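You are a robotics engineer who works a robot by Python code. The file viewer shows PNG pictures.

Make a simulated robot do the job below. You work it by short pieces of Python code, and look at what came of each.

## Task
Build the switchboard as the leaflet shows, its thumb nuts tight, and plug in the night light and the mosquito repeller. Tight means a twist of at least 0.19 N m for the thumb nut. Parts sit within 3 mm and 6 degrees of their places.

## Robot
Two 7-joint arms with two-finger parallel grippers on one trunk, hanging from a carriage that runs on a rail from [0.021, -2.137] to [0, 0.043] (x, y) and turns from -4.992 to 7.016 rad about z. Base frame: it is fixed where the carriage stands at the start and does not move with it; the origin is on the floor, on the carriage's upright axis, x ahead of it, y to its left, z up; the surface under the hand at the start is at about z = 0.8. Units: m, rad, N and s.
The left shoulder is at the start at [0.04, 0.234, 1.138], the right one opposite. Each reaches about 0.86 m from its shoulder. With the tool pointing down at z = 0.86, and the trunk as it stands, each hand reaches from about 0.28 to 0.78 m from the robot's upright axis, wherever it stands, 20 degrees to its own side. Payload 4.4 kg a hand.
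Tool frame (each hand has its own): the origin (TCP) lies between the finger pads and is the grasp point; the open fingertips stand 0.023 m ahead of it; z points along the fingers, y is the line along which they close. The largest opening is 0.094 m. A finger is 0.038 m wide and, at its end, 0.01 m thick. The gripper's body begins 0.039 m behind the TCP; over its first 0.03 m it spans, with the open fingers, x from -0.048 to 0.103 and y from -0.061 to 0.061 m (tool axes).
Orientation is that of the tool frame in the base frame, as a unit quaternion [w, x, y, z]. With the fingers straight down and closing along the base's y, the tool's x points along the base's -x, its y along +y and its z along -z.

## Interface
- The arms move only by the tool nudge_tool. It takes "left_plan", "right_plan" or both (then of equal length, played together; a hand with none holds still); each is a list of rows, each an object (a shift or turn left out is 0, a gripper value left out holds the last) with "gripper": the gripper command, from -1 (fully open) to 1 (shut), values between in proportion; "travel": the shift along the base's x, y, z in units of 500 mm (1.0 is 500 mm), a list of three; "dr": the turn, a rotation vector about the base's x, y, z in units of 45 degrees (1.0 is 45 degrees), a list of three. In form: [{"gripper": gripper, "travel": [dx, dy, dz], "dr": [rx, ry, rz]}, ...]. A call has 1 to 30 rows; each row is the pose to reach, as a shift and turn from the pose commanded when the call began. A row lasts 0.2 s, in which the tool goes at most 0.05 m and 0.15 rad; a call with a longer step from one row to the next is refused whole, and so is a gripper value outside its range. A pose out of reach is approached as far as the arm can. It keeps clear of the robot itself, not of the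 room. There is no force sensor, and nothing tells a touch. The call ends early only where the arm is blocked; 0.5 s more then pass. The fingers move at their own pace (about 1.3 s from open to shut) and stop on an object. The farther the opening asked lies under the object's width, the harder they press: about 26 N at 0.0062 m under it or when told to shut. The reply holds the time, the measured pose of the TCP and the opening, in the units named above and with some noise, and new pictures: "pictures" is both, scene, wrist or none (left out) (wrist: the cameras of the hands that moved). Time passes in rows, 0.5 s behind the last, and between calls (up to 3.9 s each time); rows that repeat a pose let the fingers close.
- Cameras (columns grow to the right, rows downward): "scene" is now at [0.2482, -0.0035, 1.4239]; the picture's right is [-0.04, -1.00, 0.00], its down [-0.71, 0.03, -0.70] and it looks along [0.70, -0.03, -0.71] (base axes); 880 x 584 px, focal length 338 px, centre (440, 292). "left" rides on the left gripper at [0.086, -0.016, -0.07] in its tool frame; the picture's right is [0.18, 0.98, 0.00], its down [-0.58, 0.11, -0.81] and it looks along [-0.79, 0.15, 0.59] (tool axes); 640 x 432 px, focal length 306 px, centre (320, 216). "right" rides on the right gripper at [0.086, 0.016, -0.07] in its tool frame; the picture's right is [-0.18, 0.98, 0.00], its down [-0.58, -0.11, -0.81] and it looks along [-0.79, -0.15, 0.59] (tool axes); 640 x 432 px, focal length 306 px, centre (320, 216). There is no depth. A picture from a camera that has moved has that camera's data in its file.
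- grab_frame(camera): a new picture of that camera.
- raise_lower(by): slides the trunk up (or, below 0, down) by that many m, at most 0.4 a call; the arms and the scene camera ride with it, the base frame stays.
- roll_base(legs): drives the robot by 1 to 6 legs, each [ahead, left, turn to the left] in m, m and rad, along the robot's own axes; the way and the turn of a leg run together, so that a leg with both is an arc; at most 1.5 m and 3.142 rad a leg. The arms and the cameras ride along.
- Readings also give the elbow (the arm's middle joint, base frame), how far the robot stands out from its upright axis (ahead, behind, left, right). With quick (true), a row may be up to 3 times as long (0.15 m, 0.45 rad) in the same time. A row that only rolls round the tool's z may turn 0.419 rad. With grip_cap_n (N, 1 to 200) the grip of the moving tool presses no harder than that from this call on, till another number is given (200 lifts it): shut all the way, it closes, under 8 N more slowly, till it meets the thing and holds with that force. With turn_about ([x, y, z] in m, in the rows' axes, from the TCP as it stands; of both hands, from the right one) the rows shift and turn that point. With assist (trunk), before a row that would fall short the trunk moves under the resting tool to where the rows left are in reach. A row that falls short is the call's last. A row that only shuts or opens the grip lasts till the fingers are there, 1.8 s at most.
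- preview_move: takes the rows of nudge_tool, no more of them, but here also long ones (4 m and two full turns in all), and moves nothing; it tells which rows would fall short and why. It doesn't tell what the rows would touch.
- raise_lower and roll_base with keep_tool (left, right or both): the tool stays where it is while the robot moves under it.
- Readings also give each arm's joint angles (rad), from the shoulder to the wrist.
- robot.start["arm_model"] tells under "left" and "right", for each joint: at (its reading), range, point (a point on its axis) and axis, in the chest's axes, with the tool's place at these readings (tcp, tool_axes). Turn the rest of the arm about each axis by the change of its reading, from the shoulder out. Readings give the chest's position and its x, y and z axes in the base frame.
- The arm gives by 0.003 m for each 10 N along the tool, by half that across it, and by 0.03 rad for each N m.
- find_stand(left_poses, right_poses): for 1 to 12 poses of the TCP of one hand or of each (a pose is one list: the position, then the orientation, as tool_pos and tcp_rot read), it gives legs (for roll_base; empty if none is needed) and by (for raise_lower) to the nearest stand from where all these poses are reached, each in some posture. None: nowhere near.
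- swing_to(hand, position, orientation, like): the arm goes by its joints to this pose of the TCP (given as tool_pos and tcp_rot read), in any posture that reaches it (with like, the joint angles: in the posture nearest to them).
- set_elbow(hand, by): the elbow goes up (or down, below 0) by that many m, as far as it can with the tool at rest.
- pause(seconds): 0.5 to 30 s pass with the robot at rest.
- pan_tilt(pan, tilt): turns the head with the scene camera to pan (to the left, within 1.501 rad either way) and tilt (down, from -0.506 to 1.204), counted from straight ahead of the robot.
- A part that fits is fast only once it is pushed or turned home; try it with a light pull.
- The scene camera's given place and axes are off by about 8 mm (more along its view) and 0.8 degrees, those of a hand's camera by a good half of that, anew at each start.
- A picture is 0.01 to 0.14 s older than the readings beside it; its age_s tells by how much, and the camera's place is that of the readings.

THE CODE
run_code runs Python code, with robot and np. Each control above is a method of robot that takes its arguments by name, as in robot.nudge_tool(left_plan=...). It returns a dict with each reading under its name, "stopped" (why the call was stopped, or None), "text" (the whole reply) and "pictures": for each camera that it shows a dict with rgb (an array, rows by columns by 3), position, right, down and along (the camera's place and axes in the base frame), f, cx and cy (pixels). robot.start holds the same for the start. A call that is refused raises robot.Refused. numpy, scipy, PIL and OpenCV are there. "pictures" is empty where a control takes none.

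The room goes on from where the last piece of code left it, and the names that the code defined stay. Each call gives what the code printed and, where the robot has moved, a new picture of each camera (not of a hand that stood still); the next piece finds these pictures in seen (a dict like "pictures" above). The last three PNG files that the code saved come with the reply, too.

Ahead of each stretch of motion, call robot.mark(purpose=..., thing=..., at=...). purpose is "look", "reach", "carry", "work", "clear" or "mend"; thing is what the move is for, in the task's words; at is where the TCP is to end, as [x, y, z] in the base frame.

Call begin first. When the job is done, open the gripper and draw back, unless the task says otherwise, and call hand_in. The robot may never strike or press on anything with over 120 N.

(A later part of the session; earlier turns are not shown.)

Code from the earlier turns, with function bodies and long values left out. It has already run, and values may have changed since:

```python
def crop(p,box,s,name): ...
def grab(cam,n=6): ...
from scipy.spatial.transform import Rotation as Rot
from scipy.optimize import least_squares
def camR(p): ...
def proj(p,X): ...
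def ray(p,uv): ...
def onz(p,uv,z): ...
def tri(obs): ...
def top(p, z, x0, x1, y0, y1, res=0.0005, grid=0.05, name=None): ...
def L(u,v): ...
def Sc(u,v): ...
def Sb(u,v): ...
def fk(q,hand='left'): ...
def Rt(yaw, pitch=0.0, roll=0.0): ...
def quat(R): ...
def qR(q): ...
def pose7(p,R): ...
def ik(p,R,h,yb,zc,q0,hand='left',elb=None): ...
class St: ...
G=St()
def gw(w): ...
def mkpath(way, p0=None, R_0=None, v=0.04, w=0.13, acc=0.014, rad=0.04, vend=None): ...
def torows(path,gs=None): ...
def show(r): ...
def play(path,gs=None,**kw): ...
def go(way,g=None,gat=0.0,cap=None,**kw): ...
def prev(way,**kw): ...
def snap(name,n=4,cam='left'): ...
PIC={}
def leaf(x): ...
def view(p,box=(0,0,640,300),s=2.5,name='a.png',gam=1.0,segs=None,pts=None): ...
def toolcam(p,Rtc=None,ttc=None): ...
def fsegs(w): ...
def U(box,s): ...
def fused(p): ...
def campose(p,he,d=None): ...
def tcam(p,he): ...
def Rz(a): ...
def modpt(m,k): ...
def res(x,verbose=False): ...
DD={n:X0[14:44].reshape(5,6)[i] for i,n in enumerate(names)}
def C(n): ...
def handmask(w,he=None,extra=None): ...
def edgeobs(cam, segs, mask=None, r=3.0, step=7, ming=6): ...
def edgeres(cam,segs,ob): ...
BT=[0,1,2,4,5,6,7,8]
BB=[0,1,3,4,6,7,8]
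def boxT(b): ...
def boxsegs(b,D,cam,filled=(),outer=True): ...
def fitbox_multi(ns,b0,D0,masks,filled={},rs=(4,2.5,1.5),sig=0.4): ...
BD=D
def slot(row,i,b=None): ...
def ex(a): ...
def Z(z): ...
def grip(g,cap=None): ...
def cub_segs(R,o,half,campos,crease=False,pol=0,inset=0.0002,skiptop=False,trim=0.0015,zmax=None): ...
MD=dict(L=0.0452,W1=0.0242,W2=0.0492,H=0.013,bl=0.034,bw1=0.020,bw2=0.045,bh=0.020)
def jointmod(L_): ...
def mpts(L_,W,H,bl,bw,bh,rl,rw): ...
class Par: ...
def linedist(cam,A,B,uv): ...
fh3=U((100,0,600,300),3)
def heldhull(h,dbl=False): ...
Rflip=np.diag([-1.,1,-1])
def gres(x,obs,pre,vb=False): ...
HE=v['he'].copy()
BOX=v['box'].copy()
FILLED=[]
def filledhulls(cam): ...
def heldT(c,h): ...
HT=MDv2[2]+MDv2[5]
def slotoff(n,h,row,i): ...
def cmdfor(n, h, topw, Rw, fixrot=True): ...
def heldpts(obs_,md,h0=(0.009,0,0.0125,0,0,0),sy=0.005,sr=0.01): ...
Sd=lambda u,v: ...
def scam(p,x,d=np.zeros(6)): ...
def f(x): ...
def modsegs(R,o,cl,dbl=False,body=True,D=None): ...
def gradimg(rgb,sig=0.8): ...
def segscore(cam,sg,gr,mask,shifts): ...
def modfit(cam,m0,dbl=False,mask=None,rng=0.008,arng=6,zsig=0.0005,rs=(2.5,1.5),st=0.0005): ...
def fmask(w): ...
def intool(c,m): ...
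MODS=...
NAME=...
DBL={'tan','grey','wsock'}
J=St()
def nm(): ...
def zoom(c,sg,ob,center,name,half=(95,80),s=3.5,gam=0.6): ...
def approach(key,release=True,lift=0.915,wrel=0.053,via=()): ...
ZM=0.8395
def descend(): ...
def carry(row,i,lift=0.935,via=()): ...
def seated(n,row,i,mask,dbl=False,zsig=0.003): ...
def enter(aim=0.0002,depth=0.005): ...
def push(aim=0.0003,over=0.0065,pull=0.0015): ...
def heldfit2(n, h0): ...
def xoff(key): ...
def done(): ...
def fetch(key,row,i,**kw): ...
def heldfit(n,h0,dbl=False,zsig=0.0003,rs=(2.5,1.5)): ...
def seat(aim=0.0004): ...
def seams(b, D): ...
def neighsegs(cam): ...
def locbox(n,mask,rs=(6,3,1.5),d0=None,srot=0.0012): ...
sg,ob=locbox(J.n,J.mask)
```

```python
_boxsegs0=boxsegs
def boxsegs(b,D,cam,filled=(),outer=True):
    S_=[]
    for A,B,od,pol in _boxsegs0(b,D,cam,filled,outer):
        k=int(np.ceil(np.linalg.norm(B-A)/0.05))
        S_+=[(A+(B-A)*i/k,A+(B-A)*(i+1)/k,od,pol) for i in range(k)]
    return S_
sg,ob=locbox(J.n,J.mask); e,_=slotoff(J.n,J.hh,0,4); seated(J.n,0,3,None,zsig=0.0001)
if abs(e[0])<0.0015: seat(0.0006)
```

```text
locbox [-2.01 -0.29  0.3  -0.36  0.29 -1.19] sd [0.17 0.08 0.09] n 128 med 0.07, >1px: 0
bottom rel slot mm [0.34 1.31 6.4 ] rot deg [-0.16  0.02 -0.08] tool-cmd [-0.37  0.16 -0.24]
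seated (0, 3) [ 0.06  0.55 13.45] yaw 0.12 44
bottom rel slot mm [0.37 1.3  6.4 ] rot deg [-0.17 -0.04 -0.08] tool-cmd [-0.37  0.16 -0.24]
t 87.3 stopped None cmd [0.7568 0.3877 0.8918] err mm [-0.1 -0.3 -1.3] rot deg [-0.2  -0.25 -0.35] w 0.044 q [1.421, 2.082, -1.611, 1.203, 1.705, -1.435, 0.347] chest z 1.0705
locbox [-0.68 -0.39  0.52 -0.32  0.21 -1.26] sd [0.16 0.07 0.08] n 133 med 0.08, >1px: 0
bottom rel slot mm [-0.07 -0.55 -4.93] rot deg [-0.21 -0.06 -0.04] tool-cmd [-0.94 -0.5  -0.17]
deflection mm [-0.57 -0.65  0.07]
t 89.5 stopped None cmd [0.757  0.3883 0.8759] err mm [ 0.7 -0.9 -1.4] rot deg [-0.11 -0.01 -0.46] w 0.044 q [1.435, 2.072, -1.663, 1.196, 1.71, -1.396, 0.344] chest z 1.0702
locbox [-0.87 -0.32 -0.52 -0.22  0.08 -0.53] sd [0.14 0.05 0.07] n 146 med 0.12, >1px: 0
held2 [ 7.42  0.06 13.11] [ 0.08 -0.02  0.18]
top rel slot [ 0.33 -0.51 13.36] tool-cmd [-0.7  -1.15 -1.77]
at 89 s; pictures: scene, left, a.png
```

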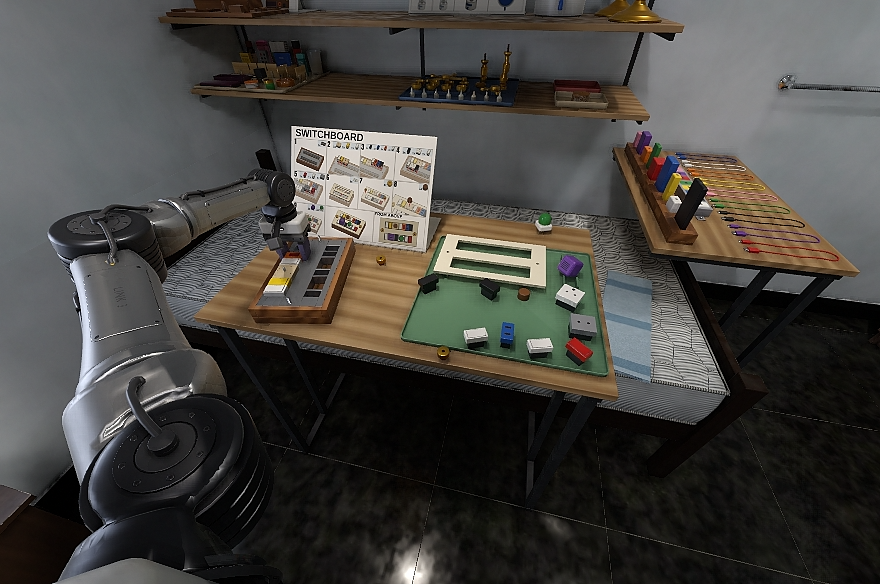

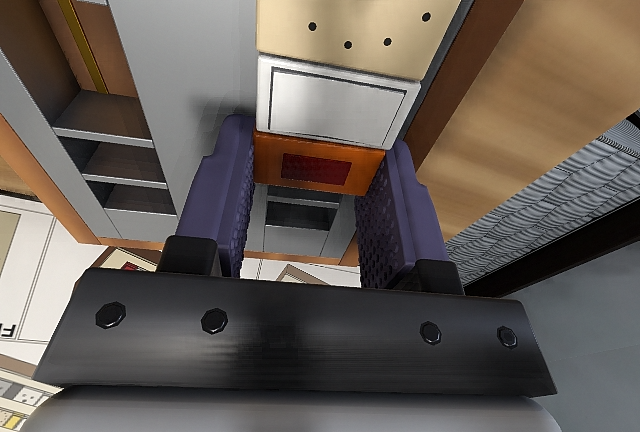

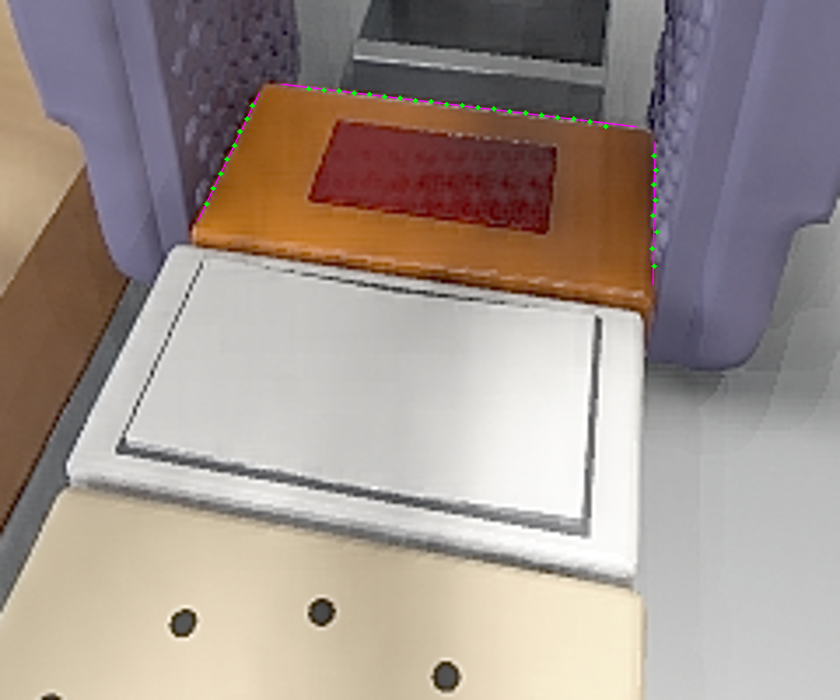

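```python
OFFB=np.array([0.0002,-0.0008,0.0])
fetch('blue',0,5)
```

```text
t 90.3 stopped None cmd [0.757  0.3883 0.8759] err mm [ 0.5 -1.3  0.5] rot deg [-0.11 -0.01 -0.46] w 0.053 q [1.433, 2.072, -1.66, 1.197, 1.71, -1.398, 0.346] chest z 1.0705
t 94.7 stopped None cmd [ 0.6413 -0.163   0.894 ] err mm [ 0.4 -2.   0.5] rot deg [-0.08 -0.08 -0.3 ] w 0.0621 q [1.363, 1.285, -1.367, 1.777, 1.513, -1.587, -0.087] chest z 1.0745
modfit [ 0.6411 -0.1578  0.8384] yaw -89.24 score 3.84 n 68 med 0.24 moved [-0.3 -3.3 -1.1]
in tool mm [ 7.17 -0.78 56.36] rot [ 0.06  0.08 -1.94]
t 95.9 stopped None cmd [ 0.6409 -0.1653  0.8509] err mm [ 1.  -1.4  0.4] rot deg [-0.08  0.08 -0.45] w 0.0621 q [1.286, 1.272, -1.391, 1.759, 1.471, -1.496, -0.058] chest z 1.0745
modfit [ 0.6416 -0.1574  0.8397] yaw -89.00 score 3.58 n 84 med 0.21 moved [0.4 0.4 1.3]
in tool mm [ 9.41 -0.2  11.84] rot [-0.    0.06 -0.37]
t 97.2 stopped None cmd [ 0.6409 -0.1653  0.8509] err mm [ 1.  -1.5  0.1] rot deg [-0.08 -0.08 -0.45] w 0.044 q [1.285, 1.271, -1.391, 1.759, 1.47, -1.494, -0.058] chest z 1.0745
t 101.9 stopped None cmd [0.7828 0.3945 0.902 ] err mm [ 0.3 -1.5  1.4] rot deg [ 0.03 -0.23 -0.07] w 0.044 q [1.4, 1.997, -1.58, 1.037, 1.716, -1.461, 0.271] chest z 1.0742
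held [ 9.35  0.08 11.89] [0.06 0.05 0.13] n 70 med 0.20
locbox [-0.14  0.42 -0.85 -0.22 -0.23 -0.45] sd [0.18 0.1  0.11] n 118 med 0.09, >1px: 0
bottom rel slot mm [ 1.2  -0.32  7.59] rot deg [-0.22 -0.15  0.06] tool-cmd [ 0.45 -0.98  0.67]
at 102 s; pictures: scene, left, b.png, a.png
```

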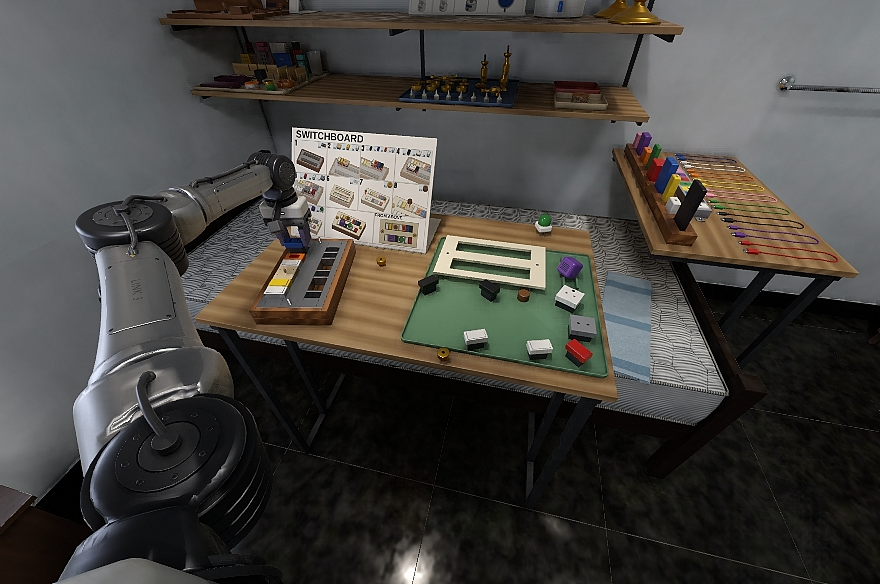

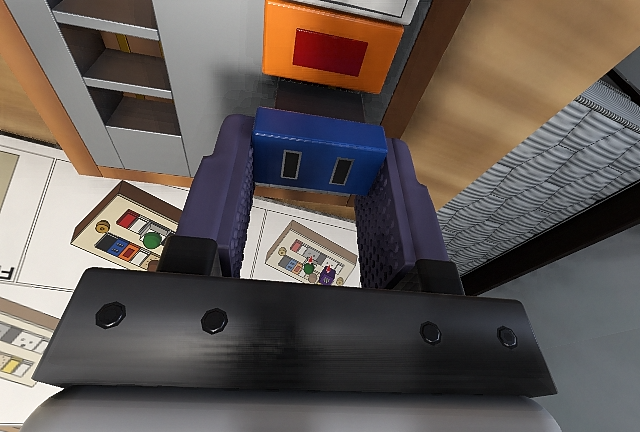

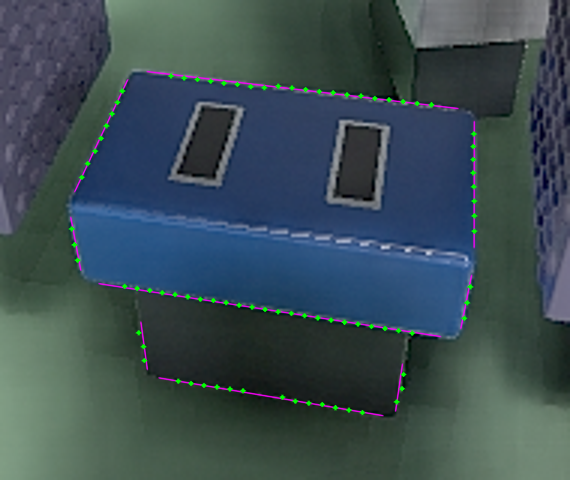

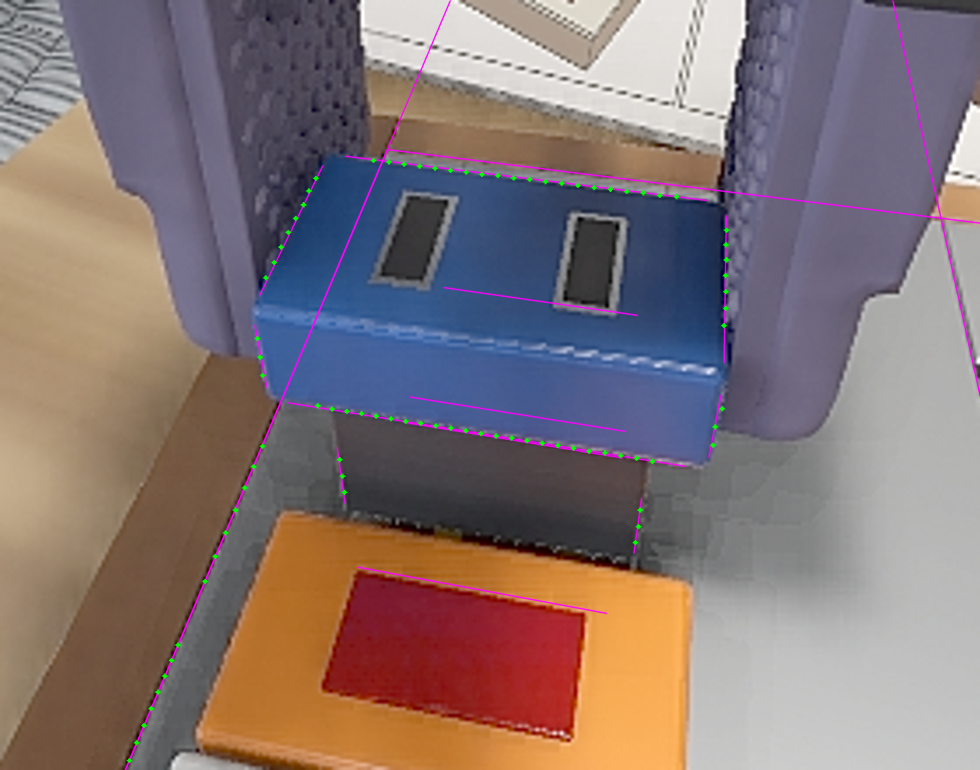

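```python
seat(0.0004)
view(PIC['h6'],(150,20,230,100),8,'b.png',0.7);
```

```text
bottom rel slot mm [ 1.23 -0.27  7.59] rot deg [-0.13 -0.19  0.06] tool-cmd [ 0.45 -0.98  0.67]
t 103.0 stopped None cmd [0.7819 0.3946 0.8894] err mm [ 0.2 -3.2 -0.2] rot deg [ 0.04 -0.34 -0.03] w 0.044 q [1.417, 1.995, -1.628, 1.044, 1.726, -1.426, 0.274] chest z 1.0742
locbox [ 0.09  1.43 -0.23 -0.13 -1.33 -1.17] sd [0.17 0.07 0.1 ] n 135 med 0.13, >1px: 0
bottom rel slot mm [ 0.5  -0.29 -6.12] rot deg [-0.11 -0.29 -0.02] tool-cmd [ 0.54 -1.28 -0.43]
deflection mm [ 0.09 -0.3  -1.1 ]
t 105.1 stopped None cmd [0.7817 0.3948 0.8745] err mm [ 0.4 -0.2 -1.6] rot deg [ 0.16 -0.44 -0.14] w 0.044 q [1.433, 1.99, -1.682, 1.04, 1.738, -1.386, 0.271] chest z 1.0737
locbox [-0.12 -0.27 -0.24  0.03  0.1   1.  ] sd [0.15 0.05 0.08] n 143 med 0.18, >1px: 0
held2 [ 9.36  0.08 11.58] [ 0.06 -0.    0.22]
top rel slot [ 0.15  0.43 13.43] tool-cmd [ 0.5  -0.92 -1.76]
at 105 s; pictures: scene, left, a.png, b.png
```

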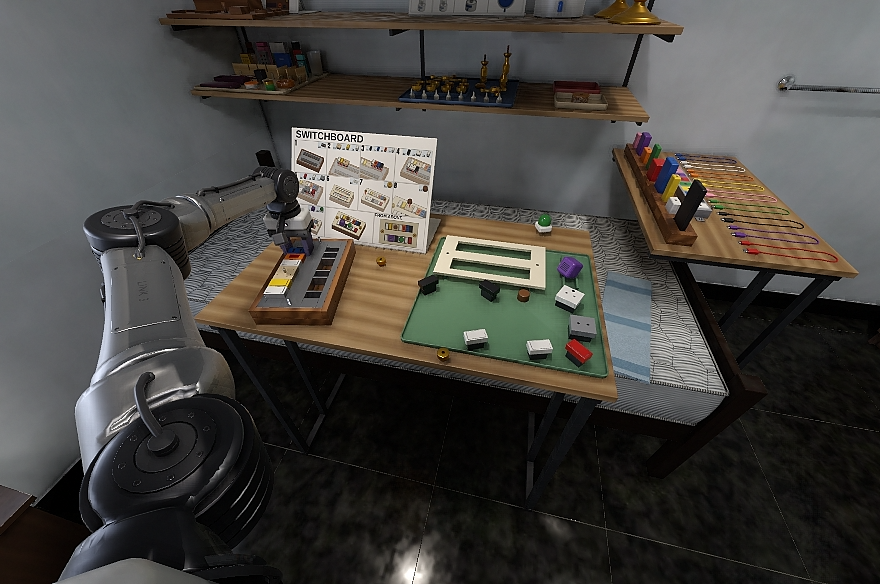

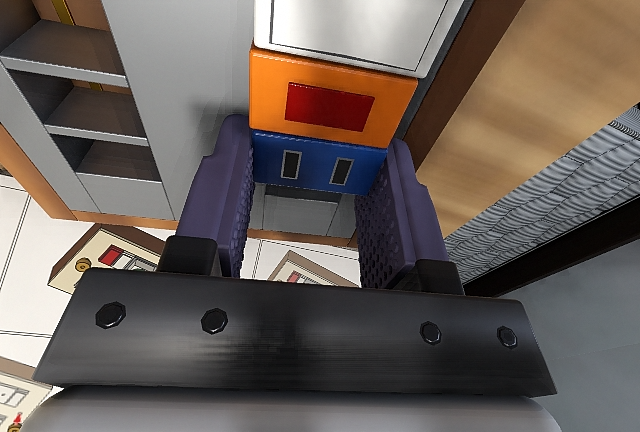

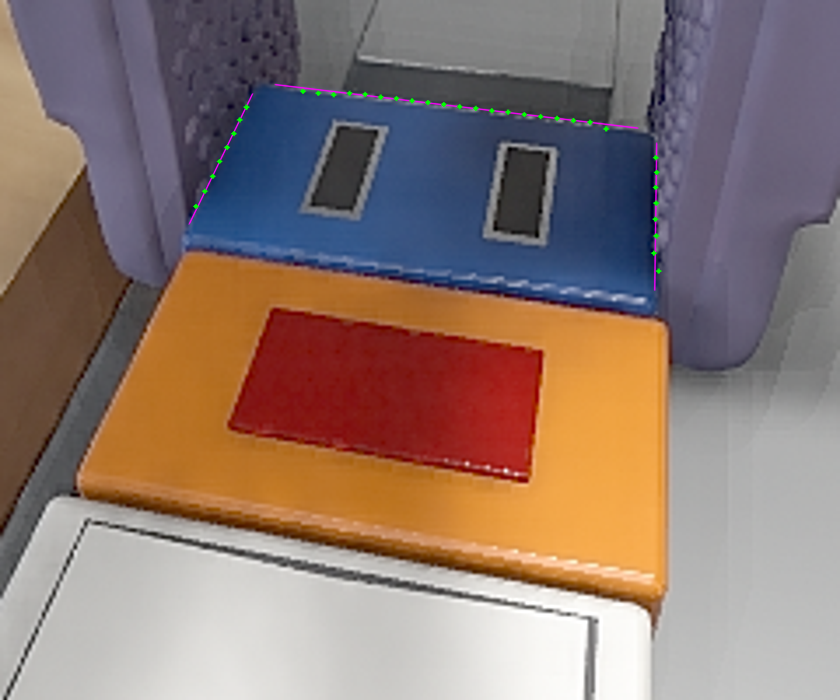

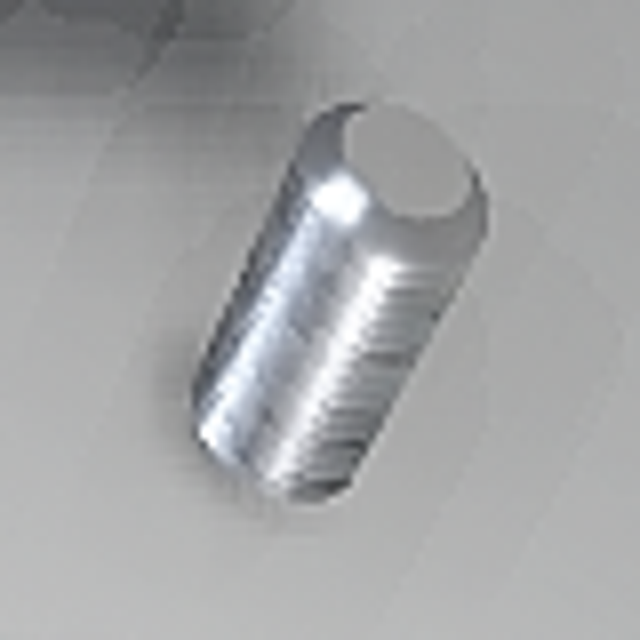

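```python
fs=U((150,20,230,100),8); Rbx,obx=boxT(BOX)
X,e=tri([(C('h6'),fs(410,160)),(C('h1'),fh3(1156,830))]); print(Rbx.T@(X-obx)*1000,e)
B=onz(C('h6'),fs(275,438),BOX[2]); print('base',Rbx.T@(B-obx)*1000)
for z in (0.016,0.017,0.018,0.019): print(z,Rbx.T@(onz(C('h6'),fs(410,160),BOX[2]+z)-obx)*1000, Rbx.T@(onz(C('h1'),fh3(1156,830),BOX[2]+z)-obx)*1000)
d=np.linalg.norm(X-C('h6')['position']); print('dia',np.linalg.norm(ray(C('h6'),fs(255,250))-ray(C('h6'),fs(425,340)))*d*1.05)
print('far base',Rbx.T@(onz(C('l0'),L(510,130),BOX[2])-obx)*1000)
```

```text
[-118.0415   -0.0715   18.3684] [array([-0.1, -0.1]), array([0.1, 0.1])]
base [-118.443     0.0329    0.    ]
0.016 [-116.4965   -0.9264   16.    ] [-116.9816   -0.6396   16.    ]
0.017 [-117.1437   -0.5587   17.    ] [-117.4341   -0.4065   17.    ]
0.018 [-117.7909   -0.191    18.    ] [-117.8867   -0.1735   18.    ]
0.019 [-118.438     0.1767   19.    ] [-118.3393    0.0596   19.    ]
dia 0.0056134279375704595
far base [117.6984  -0.0875   0.    ]
at 105 s; pictures: none, as the robot has not moved
```

```python
print([(k,PIC[k]['cmd'][0].round(3).tolist()) for k in PIC if k[0]=='p'][:8])
for n in ['p1','p2','p6','p7']:
    for k in ['black1','black2']:
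        m=np.array(MODS[k],float); m[3]=np.radians(m[3]); u=proj(C(n),m[:3])
        if 20<u[0]<620 and 10<u[1]<260 and not fmask(0.062)[int(u[1]),int(u[0])]:
            print(n,k,end=' '); modfit(C(n),m,False,fmask(0.062))
top(C('p6'),0.829,0.74,0.99,-0.25,0.08,0.0004,name='a.png'); top(C('p1'),0.829,0.74,0.99,-0.25,0.08,0.0004,name='b.png');
```

```text
[('p1', [0.67, 0.006, 0.892]), ('p2', [0.668, 0.005, 0.852]), ('p3', [0.661, 0.368, 0.903]), ('p4', [0.659, 0.367, 0.892]), ('p5', [0.659, 0.368, 0.875]), ('p6', [0.701, -0.09, 0.894]), ('p7', [0.699, -0.09, 0.854]), ('p8', [0.688, 0.374, 0.904])]
p1 black1 modfit [0.7622 0.0432 0.8394] yaw 48.05 score 3.81 n 63 med 0.25 moved [-0.8 -1.2 -0.1]
p2 black1 modfit [0.7637 0.0436 0.8393] yaw 47.92 score 4.05 n 73 med 0.12 moved [ 0.7 -0.8 -0.2]
p6 black1 modfit [0.7623 0.0446 0.8391] yaw 48.31 score 4.33 n 53 med 0.11 moved [-0.7  0.2 -0.4]
p6 black2 modfit [ 0.7765 -0.1022  0.8393] yaw -32.59 score 4.15 n 47 med 0.32 moved [ 0.5 -0.2 -0.2]
at 105 s; pictures: a.png, b.png
```

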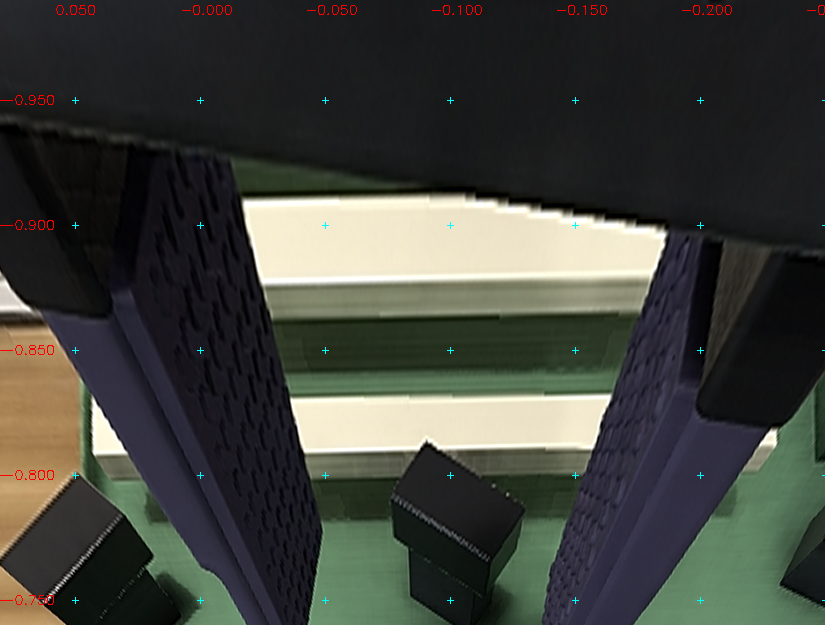

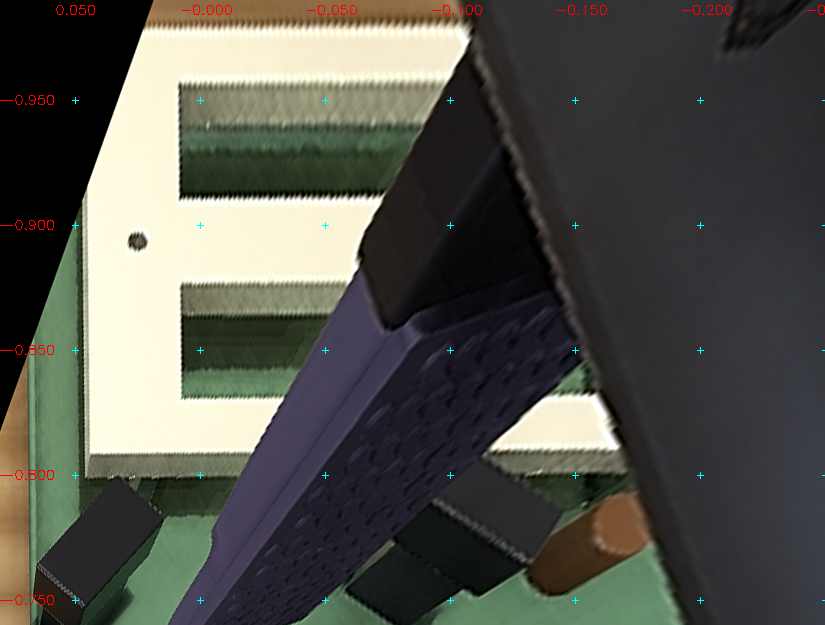

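```python
MODS['black1']=(0.7628,0.044,ZM,48.1); MODS['black2']=(0.7765,-0.1022,ZM,-32.6)
J.hz=0.013; J.open=0.062
def approach(key,release=True,lift=0.915,wrel=0.053,via=(),hz=0.013,opening=0.062):
    m=np.array(MODS[key],float); m[3]=np.radians(m[3]); J.key=key; J.m=m; J.dbl=key in DBL; J.hz=hz; J.open=opening
    gp=m[:3]+xoff(key)*ex(m[3])+Z(0.0125); hv=gp+Z(0.042); Rg=Rt(np.degrees(m[3]))
    if release:
        robot.mark(purpose='clear',thing=J.prev,at=list(map(float,np.r_[G.p[:2],lift])))
        grip(gw(wrel))
    robot.mark(purpose='reach',thing=NAME[key],at=list(map(float,gp)))
    way=[(np.r_[G.p[:2],lift],G.R)]+list(via)+[(np.r_[hv[:2],lift],Rg),(hv,Rg)]
    r=go(way,g=gw(opening),gat=1.0,v=0.045,rad=0.03 if wrel>0.052 else 0.015)
    n=nm(); snap(n,4); c=C(n); J.m,sg,ob=modfit(c,m,J.dbl,fmask(opening),zsig=0.0003); intool(c,J.m); J.n=n; zoom(c,sg,ob,J.m[:3]-Z(0.015),'a.png')
def descend():
    c=C(J.n); m=J.m; off=G.p-c['t']; off=np.clip(off,-0.0015,0.0015)*0.6
    gp=m[:3]+xoff(J.key)*ex(m[3])+Z(J.hz)+off; yaw_err=Rot.from_matrix(c['R']@G.R.T).as_rotvec()[2]; Rg=Rt(np.degrees(m[3]-yaw_err))
    robot.mark(purpose='reach',thing=NAME[J.key],at=list(map(float,gp)))
    r=go([(np.r_[gp[:2],gp[2]+0.02],Rg),(gp,Rg)],v=0.02,acc=0.010,vend=0.006,rad=0.015)
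    n=nm(); snap(n,3); c=C(n); J.m,sg,ob=modfit(c,m,J.dbl,fmask(J.open),zsig=0.00015,rng=0.004,arng=2); J.h,rv=intool(c,J.m); J.n=n; zoom(c,sg,ob,J.m[:3]-Z(0.015),'b.png',s=3)
    e=edgeres(c,sg,ob)
    return len(ob)>45 and np.median(abs(e))<0.5 and abs(J.h[1])<0.003 and abs(rv[2])<0.05
def carry(row,i,lift=0.935,via=()):
    h=J.h.copy(); J.slot=(row,i); d=np.array([xoff(J.key),0,J.hz])-h; adj=np.zeros(3)
    if (d[0]>0.001 and not J.dbl) or abs(d[0])>0.0025: adj[0]=-d[0]
    if abs(d[2])>0.0015: adj[2]=-d[2]
    if abs(h[1])>0.0015: adj[1]=h[1]
    if adj.any():
        tp=G.p+G.R@adj; h=h-adj; r=play([(tp,G.R,0),(tp,G.R,0)],[G.g,1.0])
    else: r=grip(1.0)
    if not 0.043<r['left_width']<0.046: print('BAD GRIP'); return False
    Rb=Rt(np.degrees(BOX[3])+0.2); hv=slot(row,i)+(h[0]+0.0008)*ex(BOX[3])+Z(HT+h[2]+0.007)-OFFB
    robot.mark(purpose='carry',thing=NAME[J.key],at=list(map(float,hv-Z(0.029))))
    r=go([(np.r_[G.p[:2],lift],G.R)]+list(via)+[(np.r_[hv[:2],lift],Rb),(hv,Rb)],v=0.045,vend=0.008,rad=0.025)
    n=nm(); snap(n,4); J.n=n; J.hh,sgh,obh=heldfit(n,[h[0],0,h[2],0,0,0],J.dbl,zsig=0.0005,rs=(3,2,1.5))
    J.mask=handmask(0.0441,extra=heldhull(J.hh,J.dbl)); sg,ob=locbox(n,J.mask); J.e,J.rv=slotoff(n,J.hh,row,i)
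    c=C(n); tr=lambda X:c['t']+c['R']@X
    view(c,(180,20,460,240),3.2,'a.png',0.6,[a[:2] for a in sg]+[(tr(a[0]),tr(a[1])) for a in sgh],[o[2] for o in ob+obh]); return True
OFFB=np.array([0.0005,-0.001,0.0])
fetch('black1',0,6,wrel=0.052,hz=0.0145,opening=0.056)
```

```text
t 105.9 stopped None cmd [0.7817 0.3948 0.8745] err mm [-0.2 -2.   0.3] rot deg [ 0.01 -0.11 -0.14] w 0.052 q [1.429, 1.988, -1.677, 1.037, 1.74, -1.398, 0.269] chest z 1.0742
t 108.8 stopped None cmd [0.7685 0.0503 0.894 ] err mm [-0.1 -3.6  0.1] rot deg [ 0.3  -0.12 -0.09] w 0.056 q [1.264, 1.648, -1.34, 1.525, 1.592, -1.499, 1.737] chest z 1.0726
modfit [0.7609 0.0418 0.8391] yaw 47.98 score 3.45 n 67 med 0.19 moved [-1.9 -2.2 -0.4]
in tool mm [ 9.55  1.77 54.97] rot [0.05 0.25 0.05]
t 110.0 stopped None cmd [0.7666 0.049  0.8535] err mm [ 0.5 -1.2  0.4] rot deg [ 0.3  -0.12 -0.05] w 0.056 q [1.203, 1.639, -1.395, 1.524, 1.599, -1.382, 1.744] chest z 1.0726
modfit [0.7621 0.0436 0.8392] yaw 47.81 score 3.53 n 79 med 0.09 moved [1.2 1.9 0.1]
in tool mm [ 6.47  0.77 14.72] rot [0.07 0.22 0.16]
t 111.7 stopped None cmd [0.768  0.0505 0.8535] err mm [ 2.5 -1.6  0.1] rot deg [ 0.26 -0.01 -0.05] w 0.044 q [1.203, 1.635, -1.391, 1.513, 1.602, -1.386, 1.733] chest z 1.0726
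t 114.9 stopped None cmd [0.8061 0.3999 0.9049] err mm [ 1.8 -1.7  0.8] rot deg [ 0.04 -0.34  0.05] w 0.044 q [1.468, 1.904, -1.595, 0.859, 1.676, -1.494, 0.194] chest z 1.0791
held [ 8.27  0.   15.3 ] [ 0.11 -0.21 -0.  ] n 70 med 0.25
locbox [-0.57  0.47 -0.12 -0.21 -0.18  0.67] sd [0.21 0.1  0.12] n 91 med 0.12, >1px: 0
bottom rel slot mm [ 1.72 -0.35  7.06] rot deg [-0.09 -0.17  0.49] tool-cmd [ 1.03 -1.12  0.67]
at 115 s; pictures: scene, left, b.png, a.png
```

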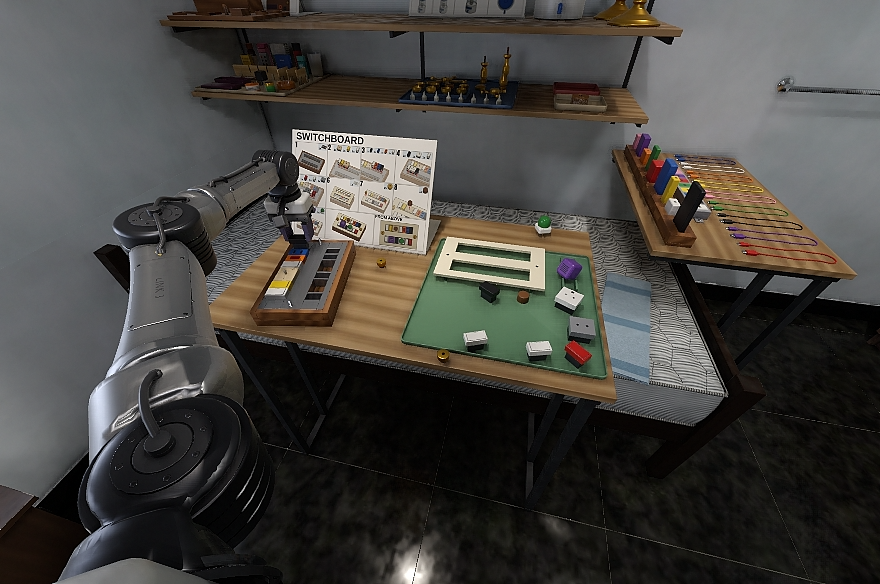

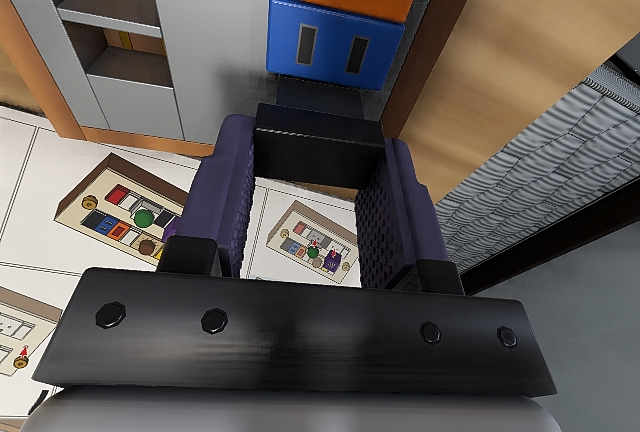

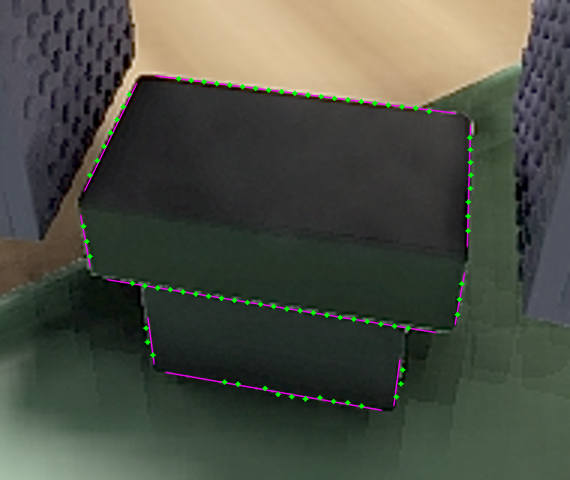

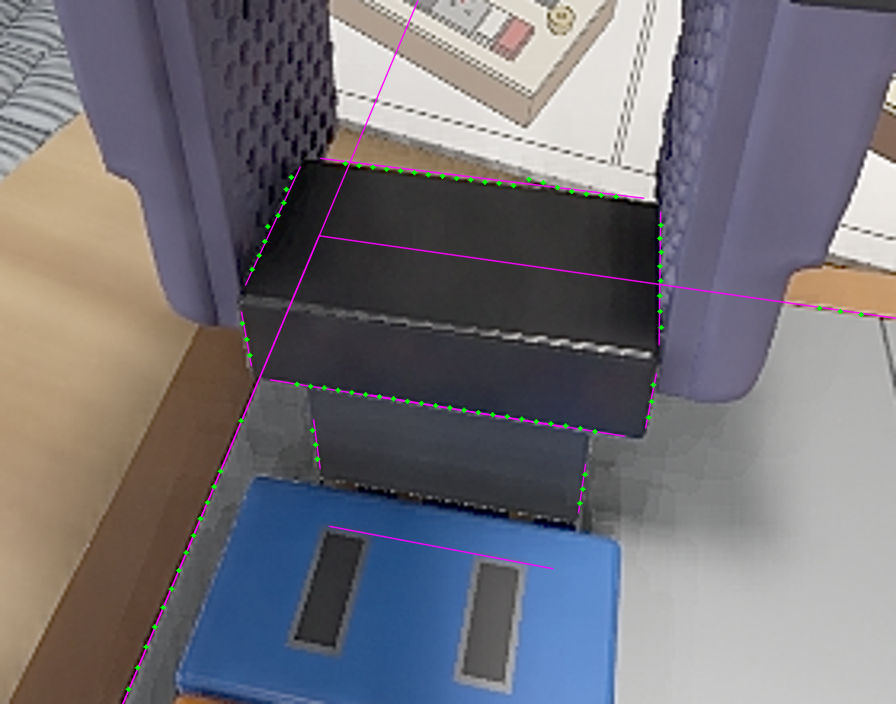

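```python
seated(J.n,0,5,None,zsig=0.0001)
seat(0.0004)
```

```text
seated (0, 5) [-0.15  0.21 13.48] yaw 0.25 44
bottom rel slot mm [ 1.77 -0.35  7.06] rot deg [-0.09 -0.25  0.49] tool-cmd [ 1.03 -1.12  0.67]
t 116.0 stopped None cmd [0.8047 0.3999 0.8928] err mm [ 1.9 -1.  -0. ] rot deg [-0.06 -0.47 -0.07] w 0.044 q [1.485, 1.909, -1.649, 0.869, 1.695, -1.459, 0.188] chest z 1.0791
locbox [-0.74  0.29  0.84 -0.73 -0.35  0.54] sd [0.21 0.09 0.11] n 92 med 0.13, >1px: 0
bottom rel slot mm [ 0.48  0.45 -4.78] rot deg [-0.17 -0.34  0.03] tool-cmd [ 0.91 -0.63  0.9 ]
deflection mm [-0.11  0.49  0.23]
t 118.2 stopped None cmd [0.8046 0.3994 0.8779] err mm [ 1.4 -0.1 -0.6] rot deg [ 0.18 -0.56 -0.18] w 0.044 q [1.503, 1.904, -1.716, 0.871, 1.721, -1.414, 0.187] chest z 1.0788
locbox [ 0.09 -0.51 -1.26 -0.19 -1.75 -2.27] sd [0.18 0.07 0.09] n 111 med 0.23, >1px: 0
held2 [ 8.51  0.03 15.54] [ 0.13 -0.05 -0.16]
top rel slot [ 0.6   0.06 12.73] tool-cmd [ 1.62 -0.62 -1.89]
at 118 s; pictures: scene, left, a.png
```

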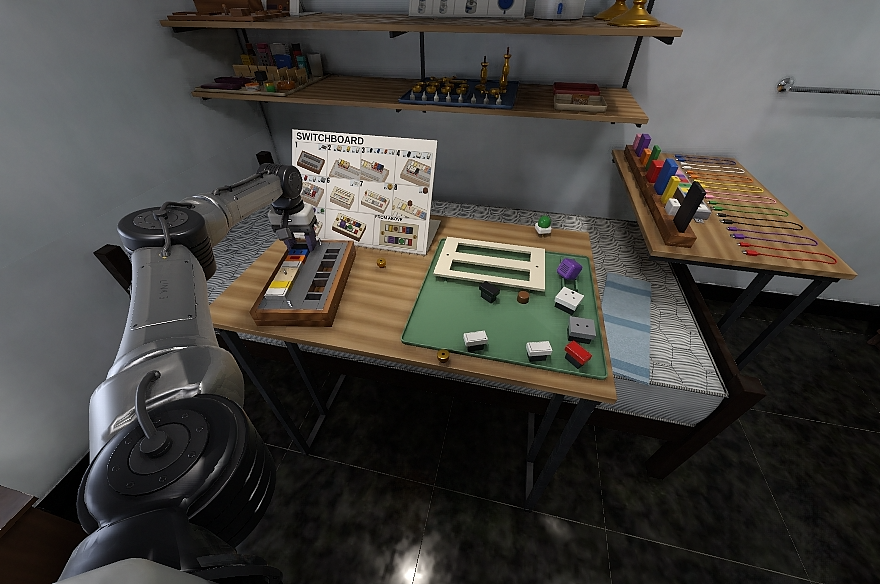

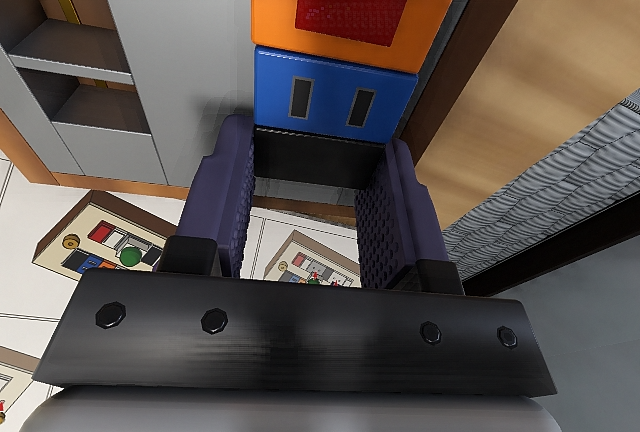

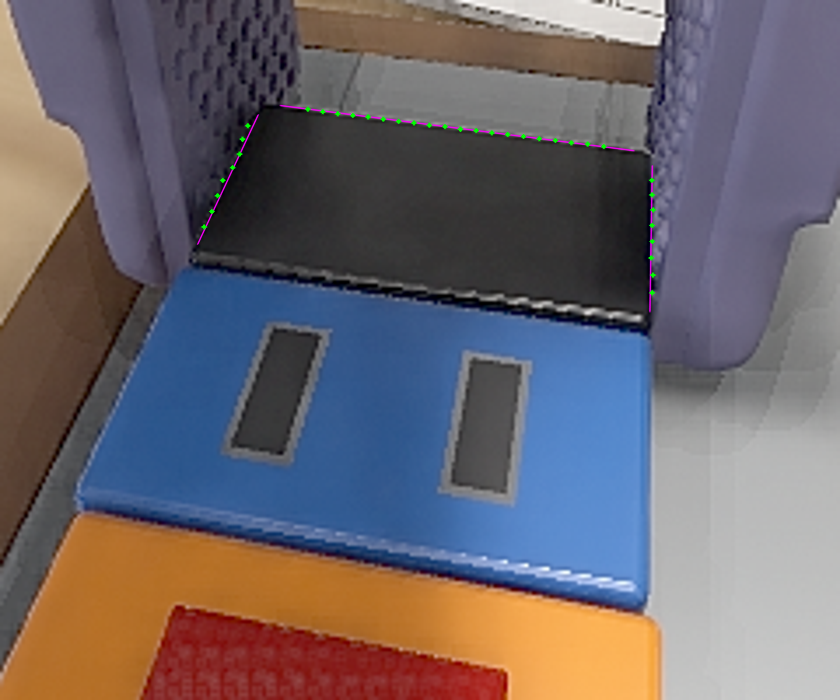

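```python
OFFB=np.array([0.0008,-0.001,0.0])
fetch('whiteC',1,0,wrel=0.050)
```

```text
t 119.2 stopped None cmd [0.8046 0.3994 0.8779] err mm [-0.6 -1.4 -1.3] rot deg [ 0.02 -0.23 -0.18] w 0.0497 q [1.501, 1.904, -1.71, 0.871, 1.721, -1.424, 0.187] chest z 1.0791
t 122.5 stopped None cmd [ 0.6289 -0.0891  0.894 ] err mm [-0.7 -1.8 -1.1] rot deg [ 0.07 -0.34 -0.27] w 0.0621 q [1.304, 1.485, -1.335, 1.953, 1.532, -1.553, 1.881] chest z 1.0726
modfit [ 0.6199 -0.0941  0.8393] yaw 23.99 score 4.48 n 71 med 0.18 moved [-1.1 -1.7 -0.2]
in tool mm [ 9.03  0.57 53.92] rot [-0.02  0.24 -1.2 ]
t 123.7 stopped None cmd [ 0.6281 -0.0898  0.8528] err mm [ 0.3 -1.7  0.8] rot deg [ 0.27 -0.18 -0.55] w 0.0621 q [1.225, 1.473, -1.382, 1.937, 1.478, -1.442, 1.901] chest z 1.0768
modfit [ 0.62   -0.0941  0.8392] yaw 24.28 score 4.30 n 84 med 0.28 moved [ 0.1  0.1 -0.1]
in tool mm [ 8.59  1.25 14.28] rot [ 0.08  0.2  -0.45]
t 125.1 stopped None cmd [ 0.6281 -0.0898  0.8528] err mm [ 0.3 -1.4  0.8] rot deg [ 0.05 -0.22 -0.3 ] w 0.0436 q [1.225, 1.473, -1.382, 1.937, 1.478, -1.442, 1.901] chest z 1.0768
t 128.3 stopped None cmd [0.6523 0.2838 0.9044] err mm [-0.8 -0.6 -0.2] rot deg [ 0.34  0.04 -0.29] w 0.0436 q [1.459, 2.286, -1.569, 1.85, 1.616, -1.473, 0.799] chest z 1.0711
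held [ 8.7   0.03 13.89] [ 0.08 -0.11  0.03] n 66 med 0.21
locbox [-0.48  0.34 -0.25  0.27  0.96 -2.33] sd [0.08 0.1  0.11] n 107 med 0.07, >1px: 0
bottom rel slot mm [-1.33  1.34  6.93] rot deg [ 0.14  0.11 -0.03] tool-cmd [-1.34 -0.29 -0.46]
at 128 s; pictures: scene, left, b.png, a.png
```

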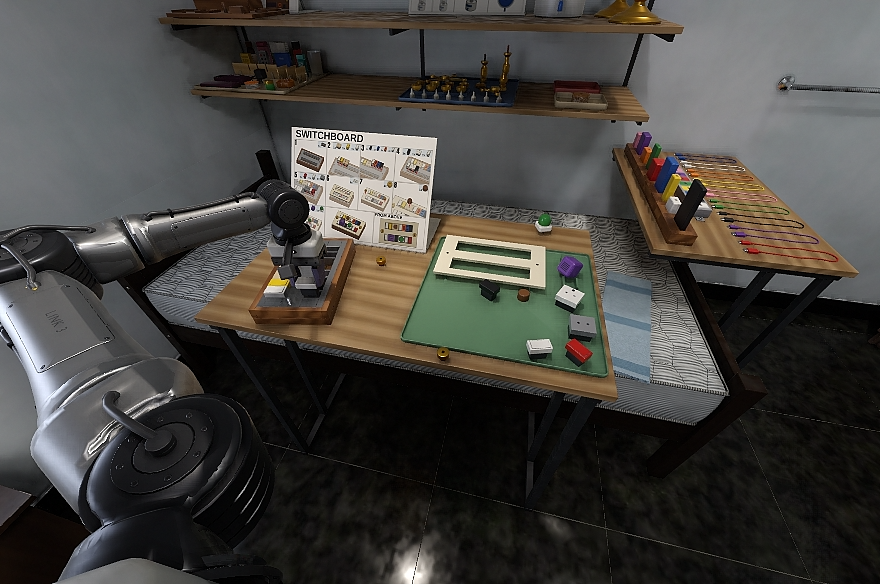

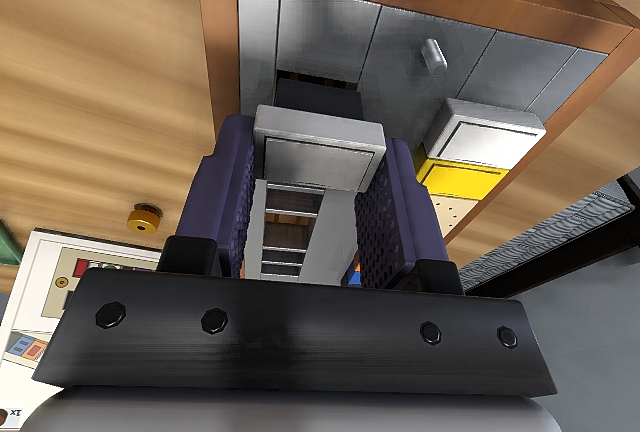

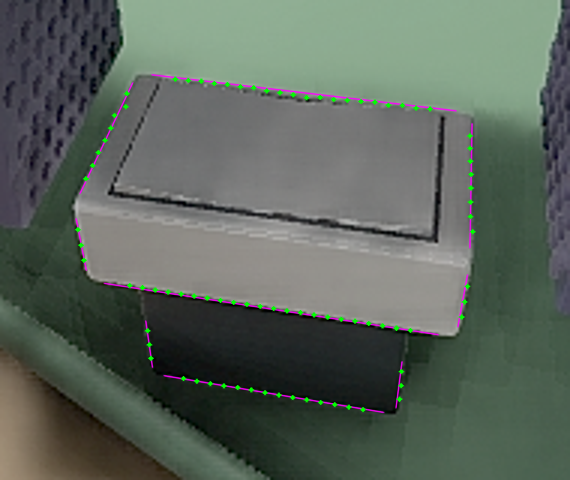

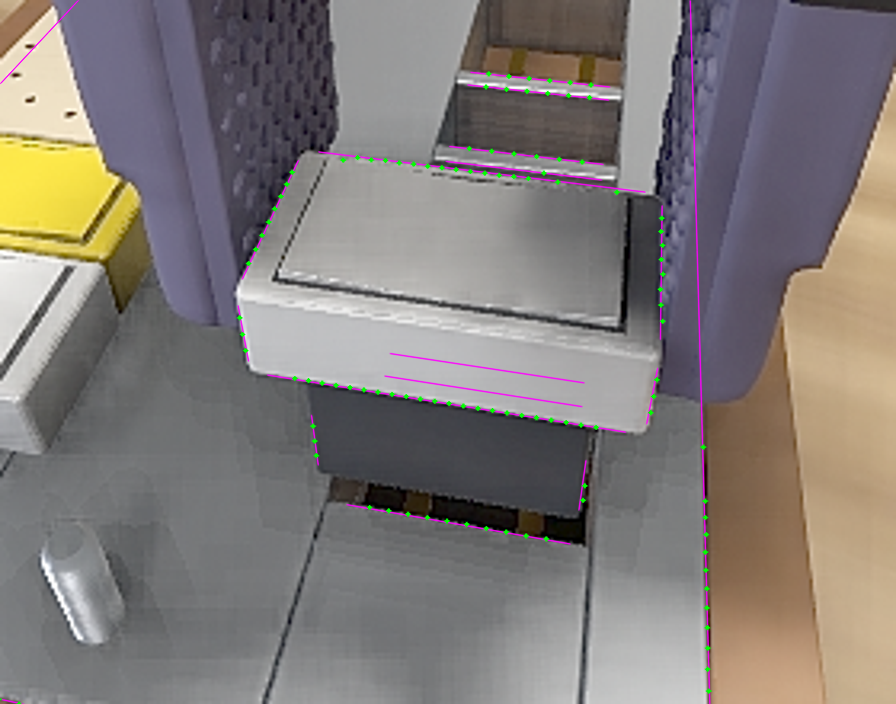

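```python
seat(0.0002)
m=MODS['wsock']; prev([(np.r_[G.p[:2],0.915],G.R),((m[0],m[1],0.915),Rt(m[3])),((m[0],m[1],0.852),Rt(m[3]))])
```

```text
bottom rel slot mm [-1.29  1.35  6.93] rot deg [ 0.16  0.05 -0.03] tool-cmd [-1.34 -0.29 -0.46]
t 129.3 stopped None cmd [0.654  0.2829 0.8925] err mm [-0.5 -1.1  0.5] rot deg [ 0.34  0.04 -0.2 ] w 0.0436 q [1.461, 2.274, -1.6, 1.843, 1.606, -1.445, 0.803] chest z 1.0711
locbox [ 0.31  0.49  0.29  0.11  0.95 -1.7 ] sd [0.08 0.09 0.1 ] n 108 med 0.07, >1px: 0
bottom rel slot mm [ 1.31 -0.54 -3.83] rot deg [0.21 0.06 0.06] tool-cmd [-0.14 -0.6   0.71]
deflection mm [ 1.21 -0.32  1.17]
t 131.4 stopped None cmd [0.6529 0.2832 0.8764] err mm [ 0.7 -0.8 -1. ] rot deg [ 0.14 -0.22 -0.2 ] w 0.0436 q [1.477, 2.272, -1.646, 1.843, 1.587, -1.412, 0.805] chest z 1.0687
locbox [-0.23 -0.   -0.86  0.4   2.32 -2.18] sd [0.05 0.06 0.1 ] n 106 med 0.07, >1px: 0
held2 [ 8.83  0.06 13.89] [ 0.09 -0.01 -0.04]
top rel slot [ 0.57 -0.58 13.28] tool-cmd [ 0.3  -0.97 -1.59]
23 every row is in reach
at 131 s; pictures: scene, left, a.png
```

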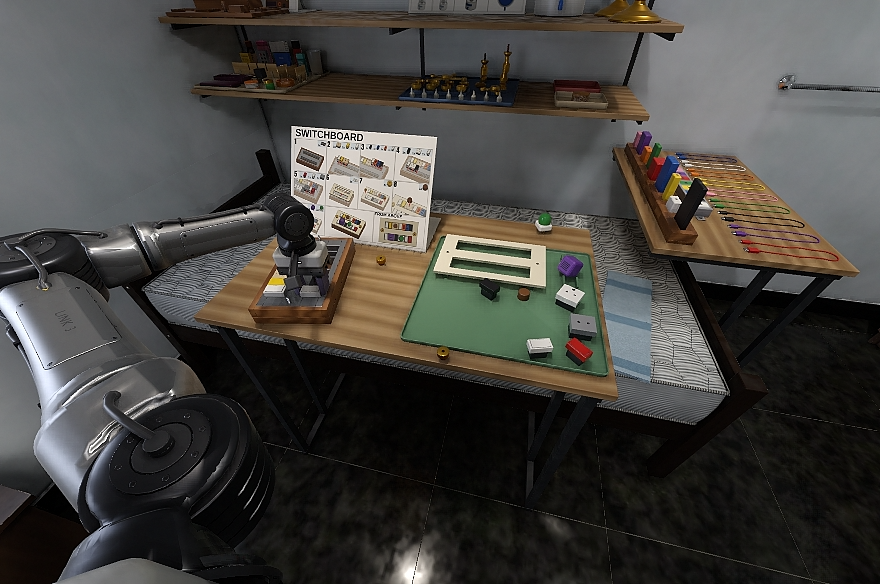

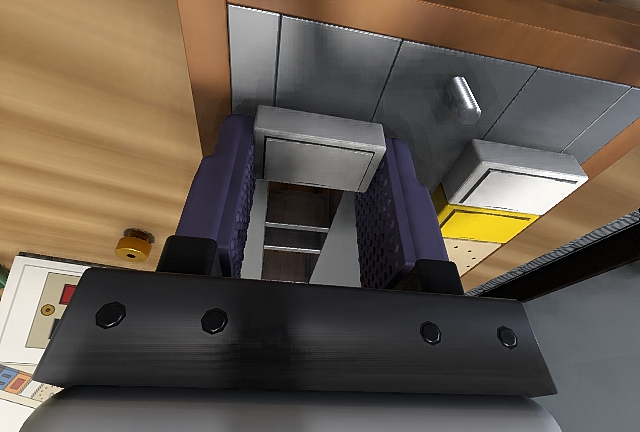

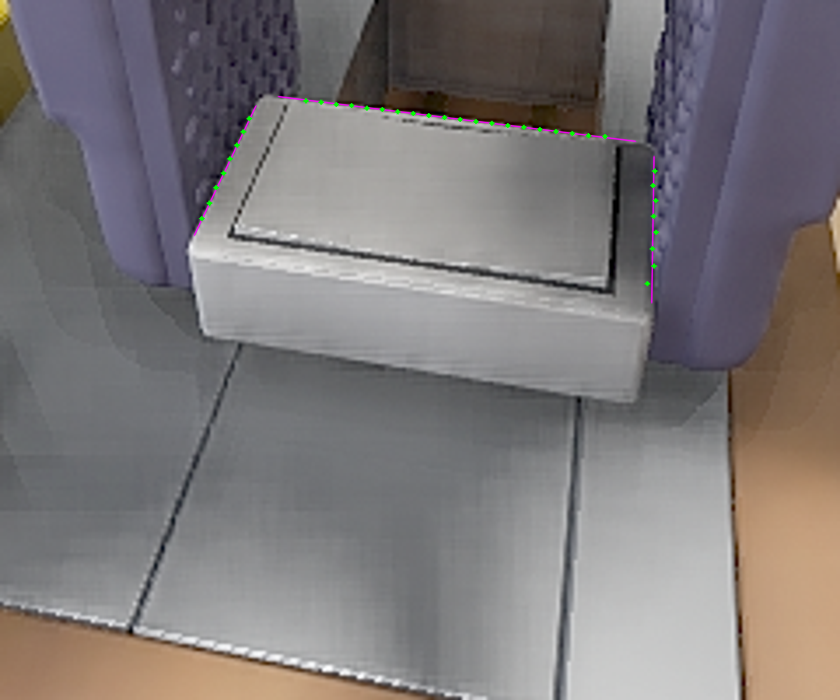

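```python
done(); approach('wsock',lift=0.925)
```

```text
t 132.1 stopped None cmd [0.6529 0.2832 0.8764] err mm [-0.2 -1.3  1.6] rot deg [ 0.14 -0.22 -0.2 ] w 0.0528 q [1.475, 2.272, -1.641, 1.845, 1.587, -1.415, 0.806] chest z 1.0692
t 137.1 stopped None cmd [ 0.789 -0.287  0.894] err mm [-1.   0.4  0.4] rot deg [-0.03  0.25 -0.23] w 0.0621 q [1.464, 0.742, -1.342, 0.672, 1.403, -1.609, -1.082] chest z 1.0745
modfit [ 0.7862 -0.2864  0.8407] yaw -116.23 score 4.82 n 87 med 0.26 moved [-2.8  0.6  1.2]
in tool mm [-0.2  -1.68 53.77] rot [-0.21  0.11  0.59]
at 137 s; pictures: scene, left, a.png
```

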